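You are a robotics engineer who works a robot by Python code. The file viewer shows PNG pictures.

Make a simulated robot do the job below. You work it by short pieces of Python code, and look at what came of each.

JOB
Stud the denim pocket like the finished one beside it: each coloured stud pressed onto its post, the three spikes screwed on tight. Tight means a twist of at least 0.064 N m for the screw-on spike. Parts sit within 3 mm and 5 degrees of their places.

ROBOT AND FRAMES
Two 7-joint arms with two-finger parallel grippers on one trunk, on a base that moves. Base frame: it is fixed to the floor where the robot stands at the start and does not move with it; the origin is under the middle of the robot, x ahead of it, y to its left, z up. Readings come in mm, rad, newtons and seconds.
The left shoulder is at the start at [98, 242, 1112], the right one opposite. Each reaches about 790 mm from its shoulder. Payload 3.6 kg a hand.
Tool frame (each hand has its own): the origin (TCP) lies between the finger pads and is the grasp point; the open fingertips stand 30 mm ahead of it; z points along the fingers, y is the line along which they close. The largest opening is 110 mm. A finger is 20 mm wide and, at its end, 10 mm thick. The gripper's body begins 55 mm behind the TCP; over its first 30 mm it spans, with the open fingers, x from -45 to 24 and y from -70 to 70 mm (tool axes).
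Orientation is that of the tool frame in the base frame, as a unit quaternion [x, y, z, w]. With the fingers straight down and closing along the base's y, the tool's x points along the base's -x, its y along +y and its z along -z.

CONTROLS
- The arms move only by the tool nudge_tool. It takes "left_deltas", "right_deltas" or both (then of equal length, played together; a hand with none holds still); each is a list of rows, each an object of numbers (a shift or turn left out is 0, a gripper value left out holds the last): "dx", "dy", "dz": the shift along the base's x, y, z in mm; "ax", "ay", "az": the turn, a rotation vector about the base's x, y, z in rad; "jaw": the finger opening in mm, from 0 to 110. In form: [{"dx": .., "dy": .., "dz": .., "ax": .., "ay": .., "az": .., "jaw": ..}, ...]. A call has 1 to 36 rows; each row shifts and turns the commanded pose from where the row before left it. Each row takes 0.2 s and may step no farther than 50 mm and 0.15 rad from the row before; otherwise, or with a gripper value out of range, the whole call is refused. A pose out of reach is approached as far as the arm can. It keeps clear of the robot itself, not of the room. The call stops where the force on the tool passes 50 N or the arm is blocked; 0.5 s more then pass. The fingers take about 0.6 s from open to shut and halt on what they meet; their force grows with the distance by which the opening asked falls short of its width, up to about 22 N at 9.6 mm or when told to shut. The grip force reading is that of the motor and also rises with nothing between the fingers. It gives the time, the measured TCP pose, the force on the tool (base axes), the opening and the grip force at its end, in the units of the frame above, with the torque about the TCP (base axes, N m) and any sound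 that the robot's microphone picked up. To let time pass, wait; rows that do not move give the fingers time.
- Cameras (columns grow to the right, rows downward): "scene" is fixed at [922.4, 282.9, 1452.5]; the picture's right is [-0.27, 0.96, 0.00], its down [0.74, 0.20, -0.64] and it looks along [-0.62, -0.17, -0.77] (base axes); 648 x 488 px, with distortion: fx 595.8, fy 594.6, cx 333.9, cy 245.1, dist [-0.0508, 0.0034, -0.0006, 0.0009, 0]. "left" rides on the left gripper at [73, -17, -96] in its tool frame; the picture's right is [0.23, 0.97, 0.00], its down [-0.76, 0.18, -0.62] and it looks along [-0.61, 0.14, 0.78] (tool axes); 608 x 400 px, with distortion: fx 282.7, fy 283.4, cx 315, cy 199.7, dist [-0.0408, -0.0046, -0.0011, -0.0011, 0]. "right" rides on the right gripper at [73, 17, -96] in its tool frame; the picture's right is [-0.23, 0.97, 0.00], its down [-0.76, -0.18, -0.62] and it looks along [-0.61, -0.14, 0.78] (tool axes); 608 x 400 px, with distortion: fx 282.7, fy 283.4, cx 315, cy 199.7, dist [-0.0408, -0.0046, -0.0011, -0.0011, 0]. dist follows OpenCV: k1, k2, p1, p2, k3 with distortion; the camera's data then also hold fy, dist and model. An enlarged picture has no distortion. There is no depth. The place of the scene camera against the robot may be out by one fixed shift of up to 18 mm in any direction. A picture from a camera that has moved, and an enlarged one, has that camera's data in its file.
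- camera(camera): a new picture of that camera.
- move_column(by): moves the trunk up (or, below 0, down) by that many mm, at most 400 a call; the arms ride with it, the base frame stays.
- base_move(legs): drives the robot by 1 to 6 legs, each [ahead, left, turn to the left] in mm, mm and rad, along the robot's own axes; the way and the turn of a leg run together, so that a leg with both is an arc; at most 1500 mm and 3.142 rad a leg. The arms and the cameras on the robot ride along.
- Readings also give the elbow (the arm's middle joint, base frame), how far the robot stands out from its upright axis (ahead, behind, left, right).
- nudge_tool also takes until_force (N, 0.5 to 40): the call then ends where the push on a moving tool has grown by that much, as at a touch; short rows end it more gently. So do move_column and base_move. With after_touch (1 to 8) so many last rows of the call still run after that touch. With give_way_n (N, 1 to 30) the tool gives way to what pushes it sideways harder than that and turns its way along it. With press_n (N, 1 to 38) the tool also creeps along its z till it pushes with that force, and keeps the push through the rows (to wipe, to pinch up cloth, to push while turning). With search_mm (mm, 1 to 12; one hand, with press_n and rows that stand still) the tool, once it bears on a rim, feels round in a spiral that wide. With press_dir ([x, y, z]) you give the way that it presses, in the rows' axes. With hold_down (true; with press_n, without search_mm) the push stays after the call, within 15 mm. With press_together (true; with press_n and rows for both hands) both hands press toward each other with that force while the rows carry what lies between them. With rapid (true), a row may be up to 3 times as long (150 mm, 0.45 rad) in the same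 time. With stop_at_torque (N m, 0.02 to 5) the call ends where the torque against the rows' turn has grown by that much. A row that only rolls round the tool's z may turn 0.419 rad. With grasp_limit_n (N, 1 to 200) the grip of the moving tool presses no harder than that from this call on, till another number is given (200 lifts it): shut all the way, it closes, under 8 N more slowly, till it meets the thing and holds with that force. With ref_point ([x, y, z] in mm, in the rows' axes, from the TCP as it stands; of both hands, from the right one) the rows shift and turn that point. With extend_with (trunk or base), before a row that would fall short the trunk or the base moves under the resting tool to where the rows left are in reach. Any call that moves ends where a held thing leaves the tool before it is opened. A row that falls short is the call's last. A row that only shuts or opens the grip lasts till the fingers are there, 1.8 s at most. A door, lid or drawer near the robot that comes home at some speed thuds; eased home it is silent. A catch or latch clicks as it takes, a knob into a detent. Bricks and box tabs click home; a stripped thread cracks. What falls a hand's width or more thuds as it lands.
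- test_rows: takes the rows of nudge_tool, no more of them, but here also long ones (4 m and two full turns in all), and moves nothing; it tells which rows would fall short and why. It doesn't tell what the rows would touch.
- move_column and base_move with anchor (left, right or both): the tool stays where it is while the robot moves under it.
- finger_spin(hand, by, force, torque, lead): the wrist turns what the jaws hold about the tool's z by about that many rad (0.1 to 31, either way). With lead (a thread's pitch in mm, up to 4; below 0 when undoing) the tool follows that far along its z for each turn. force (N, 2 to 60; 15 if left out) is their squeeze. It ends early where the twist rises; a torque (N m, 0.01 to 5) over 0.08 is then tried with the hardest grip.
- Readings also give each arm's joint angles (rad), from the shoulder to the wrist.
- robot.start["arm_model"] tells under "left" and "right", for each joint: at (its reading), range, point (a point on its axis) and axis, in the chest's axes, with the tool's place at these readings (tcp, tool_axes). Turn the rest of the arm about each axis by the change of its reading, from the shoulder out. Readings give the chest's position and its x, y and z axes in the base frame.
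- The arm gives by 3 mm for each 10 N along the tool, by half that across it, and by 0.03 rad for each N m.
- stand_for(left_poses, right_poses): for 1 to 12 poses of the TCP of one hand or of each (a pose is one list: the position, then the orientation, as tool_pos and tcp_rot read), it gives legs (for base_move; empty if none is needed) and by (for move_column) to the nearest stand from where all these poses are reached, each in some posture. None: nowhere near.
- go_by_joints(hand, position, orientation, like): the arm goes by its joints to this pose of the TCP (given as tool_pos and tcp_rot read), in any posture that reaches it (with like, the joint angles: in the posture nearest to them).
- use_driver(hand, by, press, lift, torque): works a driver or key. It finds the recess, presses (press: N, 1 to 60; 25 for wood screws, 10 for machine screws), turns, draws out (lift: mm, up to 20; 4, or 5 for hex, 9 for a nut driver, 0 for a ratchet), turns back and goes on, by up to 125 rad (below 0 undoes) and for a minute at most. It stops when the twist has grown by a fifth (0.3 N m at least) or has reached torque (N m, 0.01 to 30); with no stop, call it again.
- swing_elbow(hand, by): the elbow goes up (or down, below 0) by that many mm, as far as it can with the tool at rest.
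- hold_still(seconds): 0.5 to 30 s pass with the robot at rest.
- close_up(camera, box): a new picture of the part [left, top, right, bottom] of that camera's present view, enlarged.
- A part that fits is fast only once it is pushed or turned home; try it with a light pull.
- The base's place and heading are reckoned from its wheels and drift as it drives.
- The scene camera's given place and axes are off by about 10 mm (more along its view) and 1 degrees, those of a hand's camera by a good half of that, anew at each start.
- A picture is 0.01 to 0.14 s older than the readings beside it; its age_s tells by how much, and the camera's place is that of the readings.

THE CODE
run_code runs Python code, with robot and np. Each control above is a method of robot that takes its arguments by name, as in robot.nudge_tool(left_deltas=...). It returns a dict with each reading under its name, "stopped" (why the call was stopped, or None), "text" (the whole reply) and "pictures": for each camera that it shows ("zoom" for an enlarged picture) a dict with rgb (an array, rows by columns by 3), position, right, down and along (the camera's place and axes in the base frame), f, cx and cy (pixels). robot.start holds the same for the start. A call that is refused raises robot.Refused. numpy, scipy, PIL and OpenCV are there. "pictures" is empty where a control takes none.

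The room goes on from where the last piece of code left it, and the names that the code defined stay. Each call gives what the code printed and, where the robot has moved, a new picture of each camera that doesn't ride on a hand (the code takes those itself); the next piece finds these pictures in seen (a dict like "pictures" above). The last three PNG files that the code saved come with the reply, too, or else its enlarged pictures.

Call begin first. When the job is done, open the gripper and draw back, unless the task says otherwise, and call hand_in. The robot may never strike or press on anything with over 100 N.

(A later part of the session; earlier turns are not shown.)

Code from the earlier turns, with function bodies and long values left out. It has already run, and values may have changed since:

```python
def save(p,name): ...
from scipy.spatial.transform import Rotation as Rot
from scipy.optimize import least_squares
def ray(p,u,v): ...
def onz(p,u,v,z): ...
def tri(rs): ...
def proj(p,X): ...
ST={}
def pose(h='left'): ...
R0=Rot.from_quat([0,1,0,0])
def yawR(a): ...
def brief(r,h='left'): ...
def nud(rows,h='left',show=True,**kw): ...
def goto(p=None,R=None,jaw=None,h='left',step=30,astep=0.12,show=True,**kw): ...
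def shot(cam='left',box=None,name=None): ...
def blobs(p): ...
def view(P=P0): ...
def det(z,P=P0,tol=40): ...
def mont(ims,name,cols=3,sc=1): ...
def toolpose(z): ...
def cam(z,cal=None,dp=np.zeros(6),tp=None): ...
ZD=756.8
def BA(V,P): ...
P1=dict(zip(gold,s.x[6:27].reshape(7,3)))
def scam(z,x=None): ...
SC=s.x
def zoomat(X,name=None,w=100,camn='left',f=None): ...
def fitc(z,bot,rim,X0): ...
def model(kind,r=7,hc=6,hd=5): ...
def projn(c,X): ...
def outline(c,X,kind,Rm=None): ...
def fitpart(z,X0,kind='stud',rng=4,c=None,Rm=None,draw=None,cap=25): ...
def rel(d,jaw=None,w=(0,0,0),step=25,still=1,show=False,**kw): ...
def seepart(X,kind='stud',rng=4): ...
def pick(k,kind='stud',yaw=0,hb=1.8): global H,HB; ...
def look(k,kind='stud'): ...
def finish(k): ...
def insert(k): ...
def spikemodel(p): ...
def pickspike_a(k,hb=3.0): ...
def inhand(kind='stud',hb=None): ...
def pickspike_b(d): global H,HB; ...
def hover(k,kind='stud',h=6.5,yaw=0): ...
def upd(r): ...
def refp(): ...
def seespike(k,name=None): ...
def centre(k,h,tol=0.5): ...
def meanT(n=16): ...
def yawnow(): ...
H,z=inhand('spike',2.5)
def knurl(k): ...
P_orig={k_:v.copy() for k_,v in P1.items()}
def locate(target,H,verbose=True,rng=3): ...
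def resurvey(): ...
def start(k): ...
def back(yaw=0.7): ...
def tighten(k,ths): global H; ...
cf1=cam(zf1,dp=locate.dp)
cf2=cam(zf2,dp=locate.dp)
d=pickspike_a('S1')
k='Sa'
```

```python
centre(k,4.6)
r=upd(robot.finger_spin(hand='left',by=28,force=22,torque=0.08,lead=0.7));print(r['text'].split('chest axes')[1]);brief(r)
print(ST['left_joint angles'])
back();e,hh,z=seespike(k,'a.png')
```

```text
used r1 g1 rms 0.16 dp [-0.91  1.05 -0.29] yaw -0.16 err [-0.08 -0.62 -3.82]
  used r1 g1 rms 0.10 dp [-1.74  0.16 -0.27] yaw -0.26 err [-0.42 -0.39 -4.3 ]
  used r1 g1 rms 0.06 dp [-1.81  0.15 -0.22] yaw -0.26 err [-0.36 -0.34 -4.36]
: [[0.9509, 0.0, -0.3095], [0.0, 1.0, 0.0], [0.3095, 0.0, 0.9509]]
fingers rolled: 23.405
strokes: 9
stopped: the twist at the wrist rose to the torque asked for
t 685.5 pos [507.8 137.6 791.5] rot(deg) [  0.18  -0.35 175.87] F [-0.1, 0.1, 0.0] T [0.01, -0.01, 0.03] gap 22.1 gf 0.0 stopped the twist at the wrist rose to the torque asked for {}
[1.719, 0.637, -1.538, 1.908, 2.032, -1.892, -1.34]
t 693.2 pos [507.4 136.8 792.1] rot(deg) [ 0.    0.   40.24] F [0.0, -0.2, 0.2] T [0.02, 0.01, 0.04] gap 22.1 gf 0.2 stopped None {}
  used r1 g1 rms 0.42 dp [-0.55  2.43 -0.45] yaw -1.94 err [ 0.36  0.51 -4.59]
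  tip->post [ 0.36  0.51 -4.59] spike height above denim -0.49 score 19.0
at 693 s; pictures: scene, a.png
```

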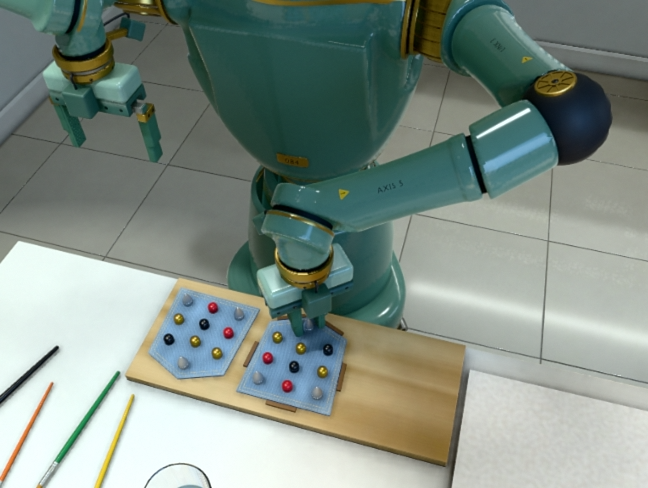

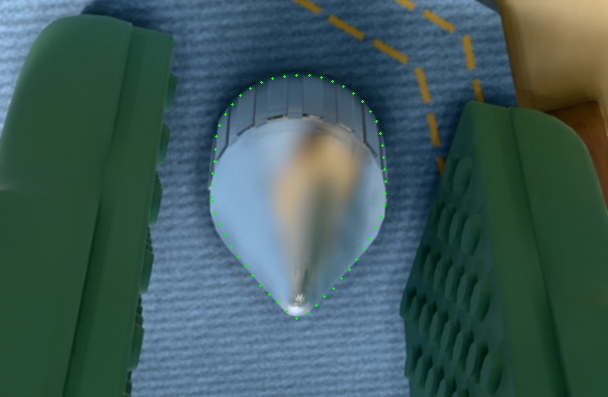

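```python
def resurvey(n=3):
    locate('Sa',H,rng=4.5);dp=locate.dp;t=locate.t
    assert len(locate.obs)>=n
    Q=Rot.from_rotvec([0,0,-dp[5]])
    for k_ in P1:
        v=t+Q.apply(P1[k_]-t-dp[:3]);P1[k_][:2]=v[:2]
    print('pocket centre shift',(P1['k2']-P_orig['k2'])[:2],'turn %.2f'%np.degrees(np.arctan2(*(P1['r2']-P1['Sa'])[1::-1])-np.arctan2(*(P_orig['r2']-P_orig['Sa'])[1::-1])))
resurvey(2)
centre(k,2.8)
tighten(k,[0.08,0.085,0.09])
```

```text
used r1 g1 rms 0.42 dp [-0.55  2.43 -0.45] yaw -1.94 err [ 0.05  0.16 -1.69]
pocket centre shift [ 0.54 -0.97] turn -0.08
  used r1 g1 rms 0.37 dp [ 0.11  0.1  -0.49] yaw -0.14 err [ 0.22  0.42 -4.54]
  used r1 g1 rms 0.16 dp [ 0.24  0.18 -0.16] yaw -0.27 err [-0.06 -0.39 -2.97]
   spike angle -0.6 [-0.06 -0.39 -2.97]
in hand (yaw 0 axes) [ -1.15  -0.06 -32.3 ] score 17.0 gap 13.0
0.08 stopped in row 10 (left hand): the torque grew by the amount asked; the commanded pose is now the measured one None turned -14.4 [0.02, 0.06, -0.04]
t 700.7 pos [508.4 139.7 791.3] rot(deg) [-0.23  0.35 40.13] F [0.5, -0.6, -0.7] T [-0.02, 0.01, 0.01] gap 20.7 gf 0.1 stopped None {}
   spike angle -2.0 [-0.8  -0.35 -4.15]
  used r1 g1 rms 0.28 dp [ 0.04 -1.46 -0.39] yaw 0.79 err [-0.8  -0.35 -4.15]
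  used r1 g1 rms 0.27 dp [-0.24 -0.57 -0.41] yaw 0.74 err [-0.5  -0.1  -2.15]
in hand (yaw 0 axes) [ -0.51   0.12 -32.3 ] score 16.9 gap 13.2
0.085 stopped in row 10 (left hand): the torque grew by the amount asked; the commanded pose is now the measured one None turned -15.6 [0.02, 0.05, -0.03]
t 708.2 pos [507.9 139.8 787.9] rot(deg) [ 0.   -0.12 40.13] F [-0.5, 0.7, 0.1] T [-0.02, 0.01, 0.0] gap 21.0 gf 0.0 stopped None {}
   spike angle -0.9 [-0.33 -0.16 -1.15]
  used r1 g1 rms 0.18 dp [-0.24 -1.01 -0.24] yaw 1.15 err [-0.33 -0.16 -1.15]
  used r1 g1 rms 0.14 dp [-0.   -0.21 -0.14] yaw 1.06 err [-0.29  0.05 -1.84]
in hand (yaw 0 axes) [  0.13   0.01 -32.3 ] score 16.9 gap 13.2
0.09 stopped in row 11 (left hand): the torque grew by the amount asked; the commanded pose is now the measured one None turned -17.9 [-0.04, -0.02, 0.01]
t 716.8 pos [507.5 139.6 789.6] rot(deg) [ 0.    0.35 40.24] F [-0.1, -0.5, 0.1] T [0.0, 0.02, -0.04] gap 21.2 gf 0.1 stopped None {}
   spike angle -0.6 [-0.18  0.1  -2.68]
at 717 s; pictures: scene, a.png
```

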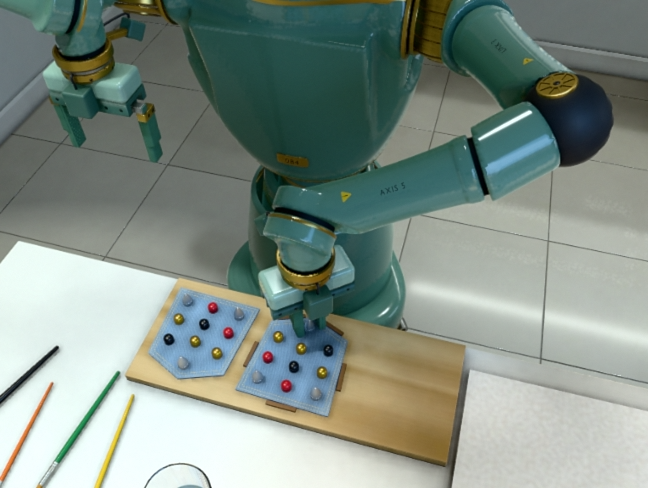

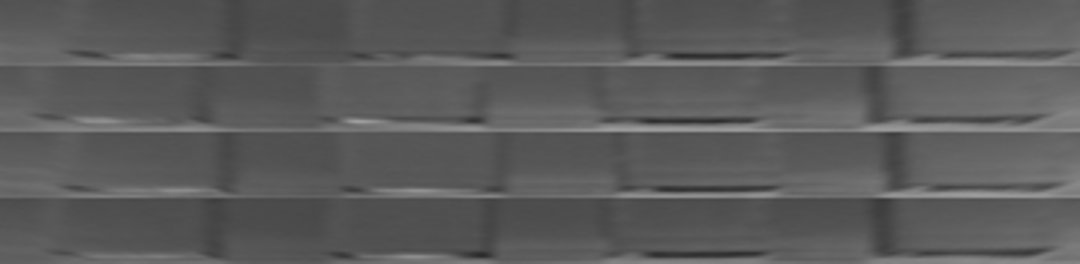

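```python
nud([{'jaw':0}],show=False);nud([{}]*2,show=False);H,_=inhand('spike',2.5)
for i in range(8):
    nud([{'az':-0.03}]*2,show=False,ref_point=refp());T,F,s=meanT(12);print(i,'Tz mNm %.0f +- %.0f'%(T[2]*1000,s*1000),F,'yaw %.2f'%yawnow())
nud([{'jaw':21}],show=False);back(0.7)
ph,hy,U,e=knurl(k);print('   spike angle %.1f'%ph,e)
```

```text
in hand (yaw 0 axes) [ -0.08  -0.04 -32.5 ] score 16.4 gap 13.3
0 Tz mNm 42 +- 6 [1.08 0.73 1.82] yaw 36.83
1 Tz mNm 23 +- 6 [-1.1   0.41  1.6 ] yaw 33.24
2 Tz mNm 21 +- 6 [-0.89 -0.01  1.55] yaw 29.80
3 Tz mNm 64 +- 4 [-1.52  0.48 -0.12] yaw 26.71
4 Tz mNm 69 +- 4 [-1.95  0.84  0.35] yaw 23.32
5 Tz mNm 78 +- 5 [-1.44  0.6   1.53] yaw 19.81
6 Tz mNm 80 +- 4 [1.54 0.92 1.88] yaw 16.33
7 Tz mNm 55 +- 6 [ 0.55  0.88 -0.14] yaw 12.97
t 753.9 pos [508.4 140.5 790.6] rot(deg) [ 0.12  0.35 39.62] F [0.1, 0.3, -0.7] T [0.0, 0.01, 0.02] gap 21.2 gf 0.1 stopped None {}
   spike angle -1.1 [-0.1  -0.12 -2.59]
at 754 s; pictures: scene, 1833_zoom.png, 1834_zoom.png, 1835_zoom.png
```

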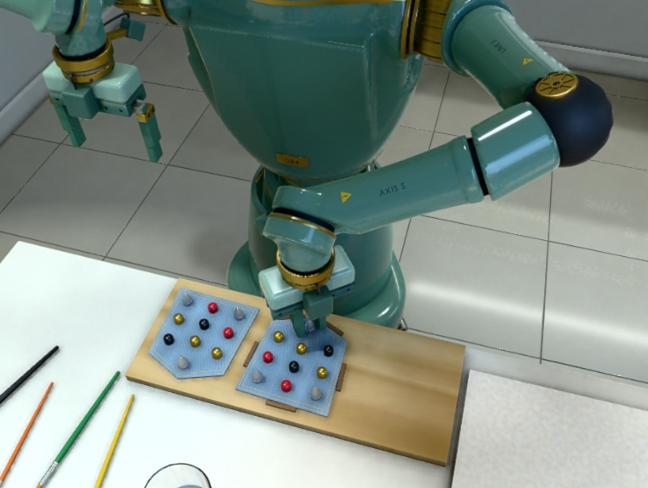

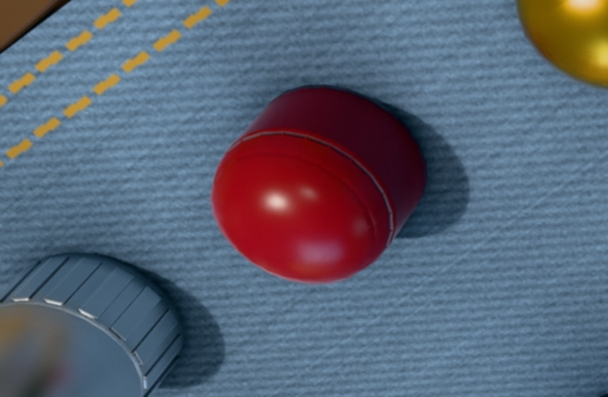

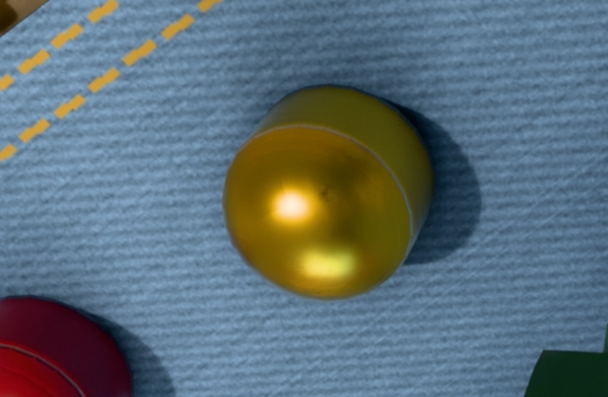

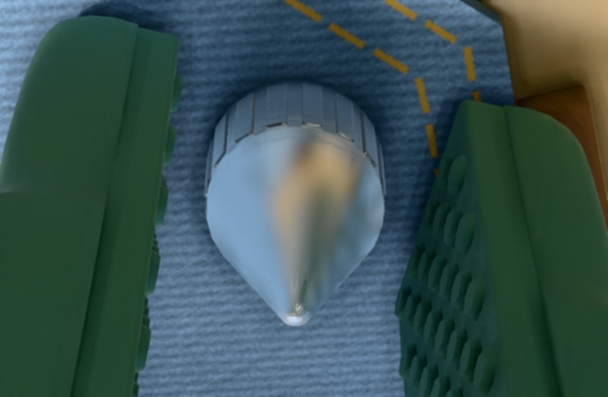

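```python
rel([0,0,12],step=4,still=0);rel([0,0,32])
goto([565,139,835],R0,show=False);nud([{}]*2,show=False);resurvey()
kinds={k_:('spike' if k_[0]=='S' else 'stud') for k_ in P1}
RAYS={k_:[] for k_ in P1}
for pos,yaw in [([615,139,840],0),([560,185,840],1.57),([560,95,840],-1.57)]:
    goto(pos,yawR(yaw),jaw=110 if ST['left_finger_gap']<100 else None,show=False);nud([{}]*2,show=False)
    locate('Sa',H);dp=locate.dp;f=shot()
    for k_ in P1:
        X0=np.r_[P1[k_][:2],ZD];u=proj(cam(f),X0+[0,0,6])
        if not(20<u[0]<588 and 16<u[1]<215):continue
        z=zoomat(X0+[0,0,6],f=f);c=cam(z,dp=dp);X,sc=fitpart(z,X0,kinds[k_],2.5,c=c)
        if sc>(19 if kinds[k_]=='stud' else 15):
            d=X-c['position'];RAYS[k_].append((c['position'],d/np.linalg.norm(d)))
for k_,rs in RAYS.items():
    if len(rs)>1:X,er=tri(rs);print(k_,len(rs),'offset',X-np.r_[P1[k_][:2],ZD],np.round(er,2))
    else:print(k_,len(rs))
goto([560,200,900],R0,show=False);goto([430,330,950],R0)
shot('scene',[140,275,370,448],'a.png');shot('scene',[225,310,365,420],'b.png');
```

```text
used r1 g2 g1 k1 rms 0.19 dp [ 0.04 -0.48 -0.01] yaw 1.86 err [-58.29   1.26 -45.71]
pocket centre shift [ 0.53 -0.73] turn -1.94
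  used r1 r2 g3 k2 rms 0.41 dp [1.34 0.21 0.28] yaw -0.03 err [-107.52    1.16  -50.3 ]
  used r2 g3 k2 g2 k1 rms 0.32 dp [0.79 0.09 0.26] yaw 0.02 err [-52.77 -45.23 -50.11]
  used r1 r2 k2 g2 g1 rms 0.42 dp [0.53 0.29 0.28] yaw -0.17 err [-52.25  44.82 -50.59]
g1 1
g2 2 offset [ 0.07 -0.04  0.01] [0.02 0.02]
k1 1
r1 2 offset [0.   0.14 0.35] [0. 0.]
k2 3 offset [ 0.   -0.01 -0.88] [0.04 0.01 0.04]
g3 2 offset [-0.04 -0.17  0.6 ] [0.03 0.03]
r2 3 offset [-0.11 -0.04  0.25] [0.01 0.04 0.04]
Sa 2 offset [-0.15  0.11  0.66] [0.08 0.08]
Sb 2 offset [-0.43  0.32  1.82] [0.1 0.1]
Sc 2 offset [-0.71 -0.61  2.57] [0.14 0.14]
t 774.1 pos [432. 329. 950.] rot(deg) [ 0.   -0.23 -0.11] F [0.5, 0.1, 0.7] T [0.0, 0.01, -0.01] gap 109.9 gf 0.1 stopped None {}
at 774 s; pictures: scene, a.png, b.png
```

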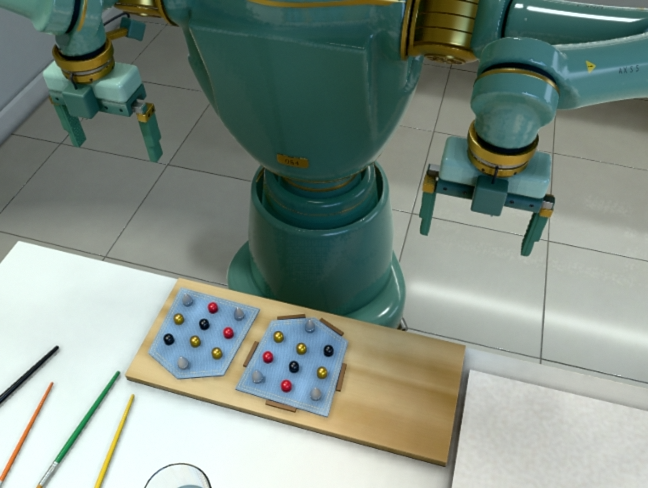

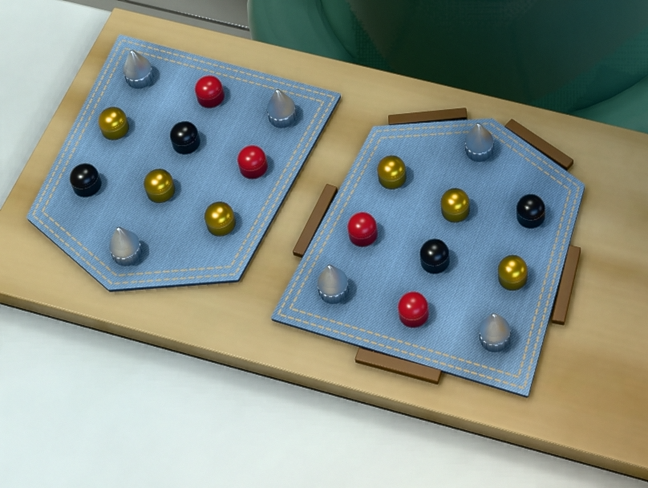

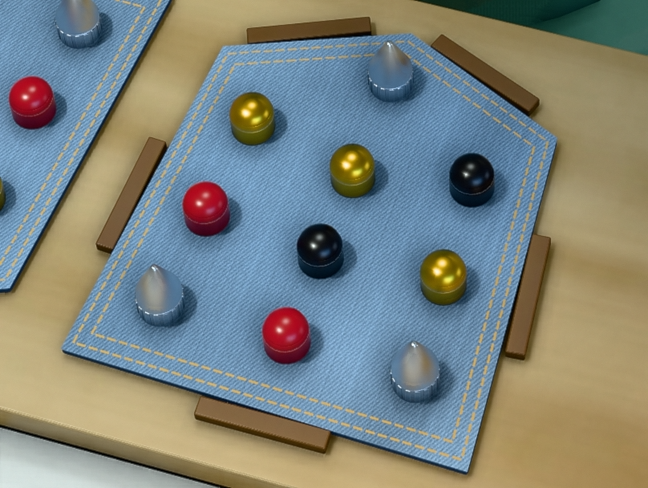

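```python
ZS={k_:zoomat(P1[k_],None,100,'scene') for k_ in P1};U={}
for k_,z in ZS.items():
    X,sc=fitpart(z,np.r_[P1[k_][:2],ZD],kinds[k_],3,c=scam(z));U[k_]=proj(scam(z),X)
st=[k_ for k_ in P1 if kinds[k_]=='stud']
s=least_squares(lambda x:np.r_[np.concatenate([(proj(scam(ZS[k_],x),np.r_[P1[k_][:2],ZD])-U[k_])/0.7 for k_ in st]),(x[:3]-SC[:3])/5,(x[3:]-SC[3:])/0.01],SC);S2=s.x
ims=[]
for k_ in P1:
    X,er=tri(RAYS[k_]+[ray(scam(ZS[k_],S2),*U[k_])]);print(k_,'offset',X-np.r_[P1[k_][:2],ZD],np.round(er,2))
    if kinds[k_]=='spike':ims.append(ZS[k_]['rgb'][160:300,254:394])
for X in [(516,37.8),(516,-43),(611,-2)]:ims.append(zoomat([X[0],X[1],759],None,100,'scene')['rgb'][160:300,254:394])
mont(ims,'a.png',3,3)
```

```text
g1 offset [-0.04 -0.05 -0.15] [0.08 0.08]
g2 offset [ 0.07 -0.04  0.07] [0.03 0.02 0.02]
k1 offset [0.03 0.03 0.02] [0.02 0.02]
r1 offset [ 0.06  0.01 -0.03] [0.08 0.01 0.07]
k2 offset [-0.05 -0.07 -0.31] [0.07 0.06 0.14 0.15]
g3 offset [ 0.01 -0.02  0.1 ] [0.05 0.07 0.05]
r2 offset [-0.06 -0.04  0.07] [0.   0.05 0.04 0.01]
Sa offset [-0.29  0.03 -0.29] [0.28 0.16 0.31]
Sb offset [ 0.1  -0.2   0.23] [0.29 0.15 0.21]
Sc offset [-0.38 -0.11  1.18] [0.22 0.15 0.07]
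at 774 s; pictures: a.png
```

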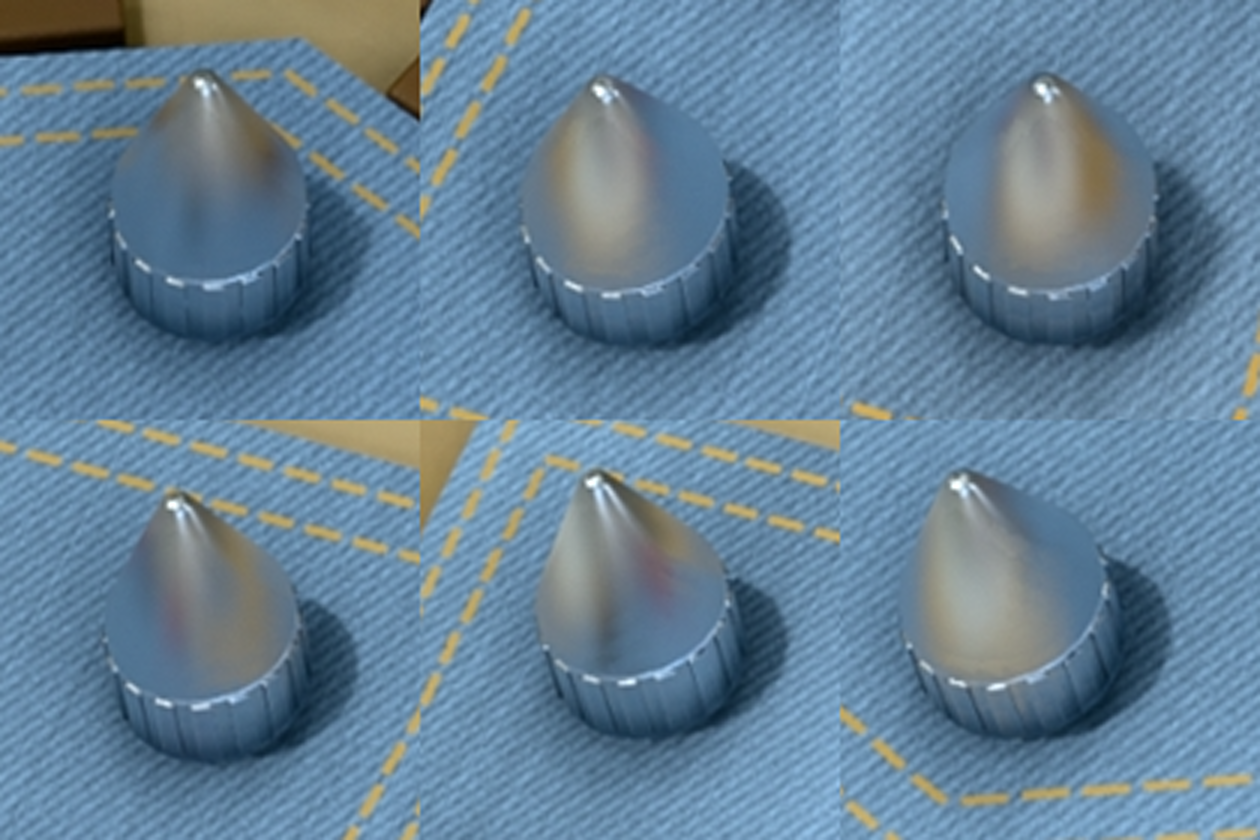

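```python
for k_,u in dict(Sa=(204,82),Sb=(603-420,87),Sc=(1045-840,87)).items():
    uv=np.array(u)/3+[254,160]-1/3
    X,er=tri([ray(scam(ZS[k_],S2),*uv),(P1[k_],np.array([0,0,1.]))]);print(k_,'tip over denim %.2f'%(X[2]-ZD),np.round(er,2))
r=upd(robot.hold_still(seconds=1));brief(r)
```

```text
Sa tip over denim 23.23 [0.02 0.02]
Sb tip over denim 23.73 [0.02 0.02]
Sc tip over denim 23.97 [0.01 0.01]
t 775.1 pos [431.3 327.9 950.4] rot(deg) [ 0.11 -0.11 -0.11] F [-0.1, -0.3, 0.0] T [0.0, -0.02, -0.01] gap 109.9 gf 0.0 stopped None {}
at 775 s; pictures: scene
```

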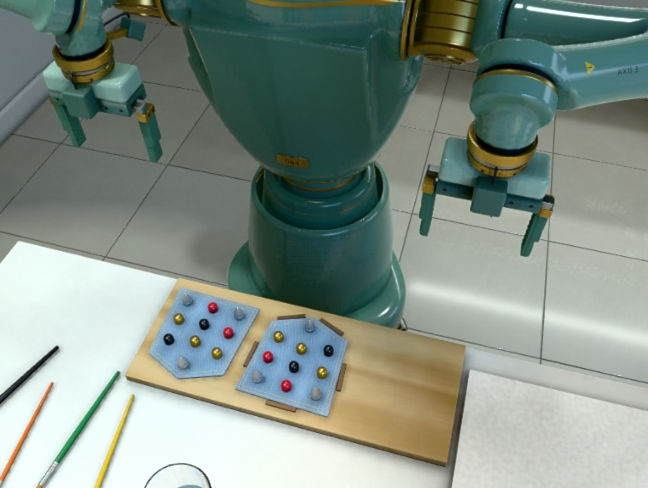

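Request:
hand_in()

```text
Handed in.
```

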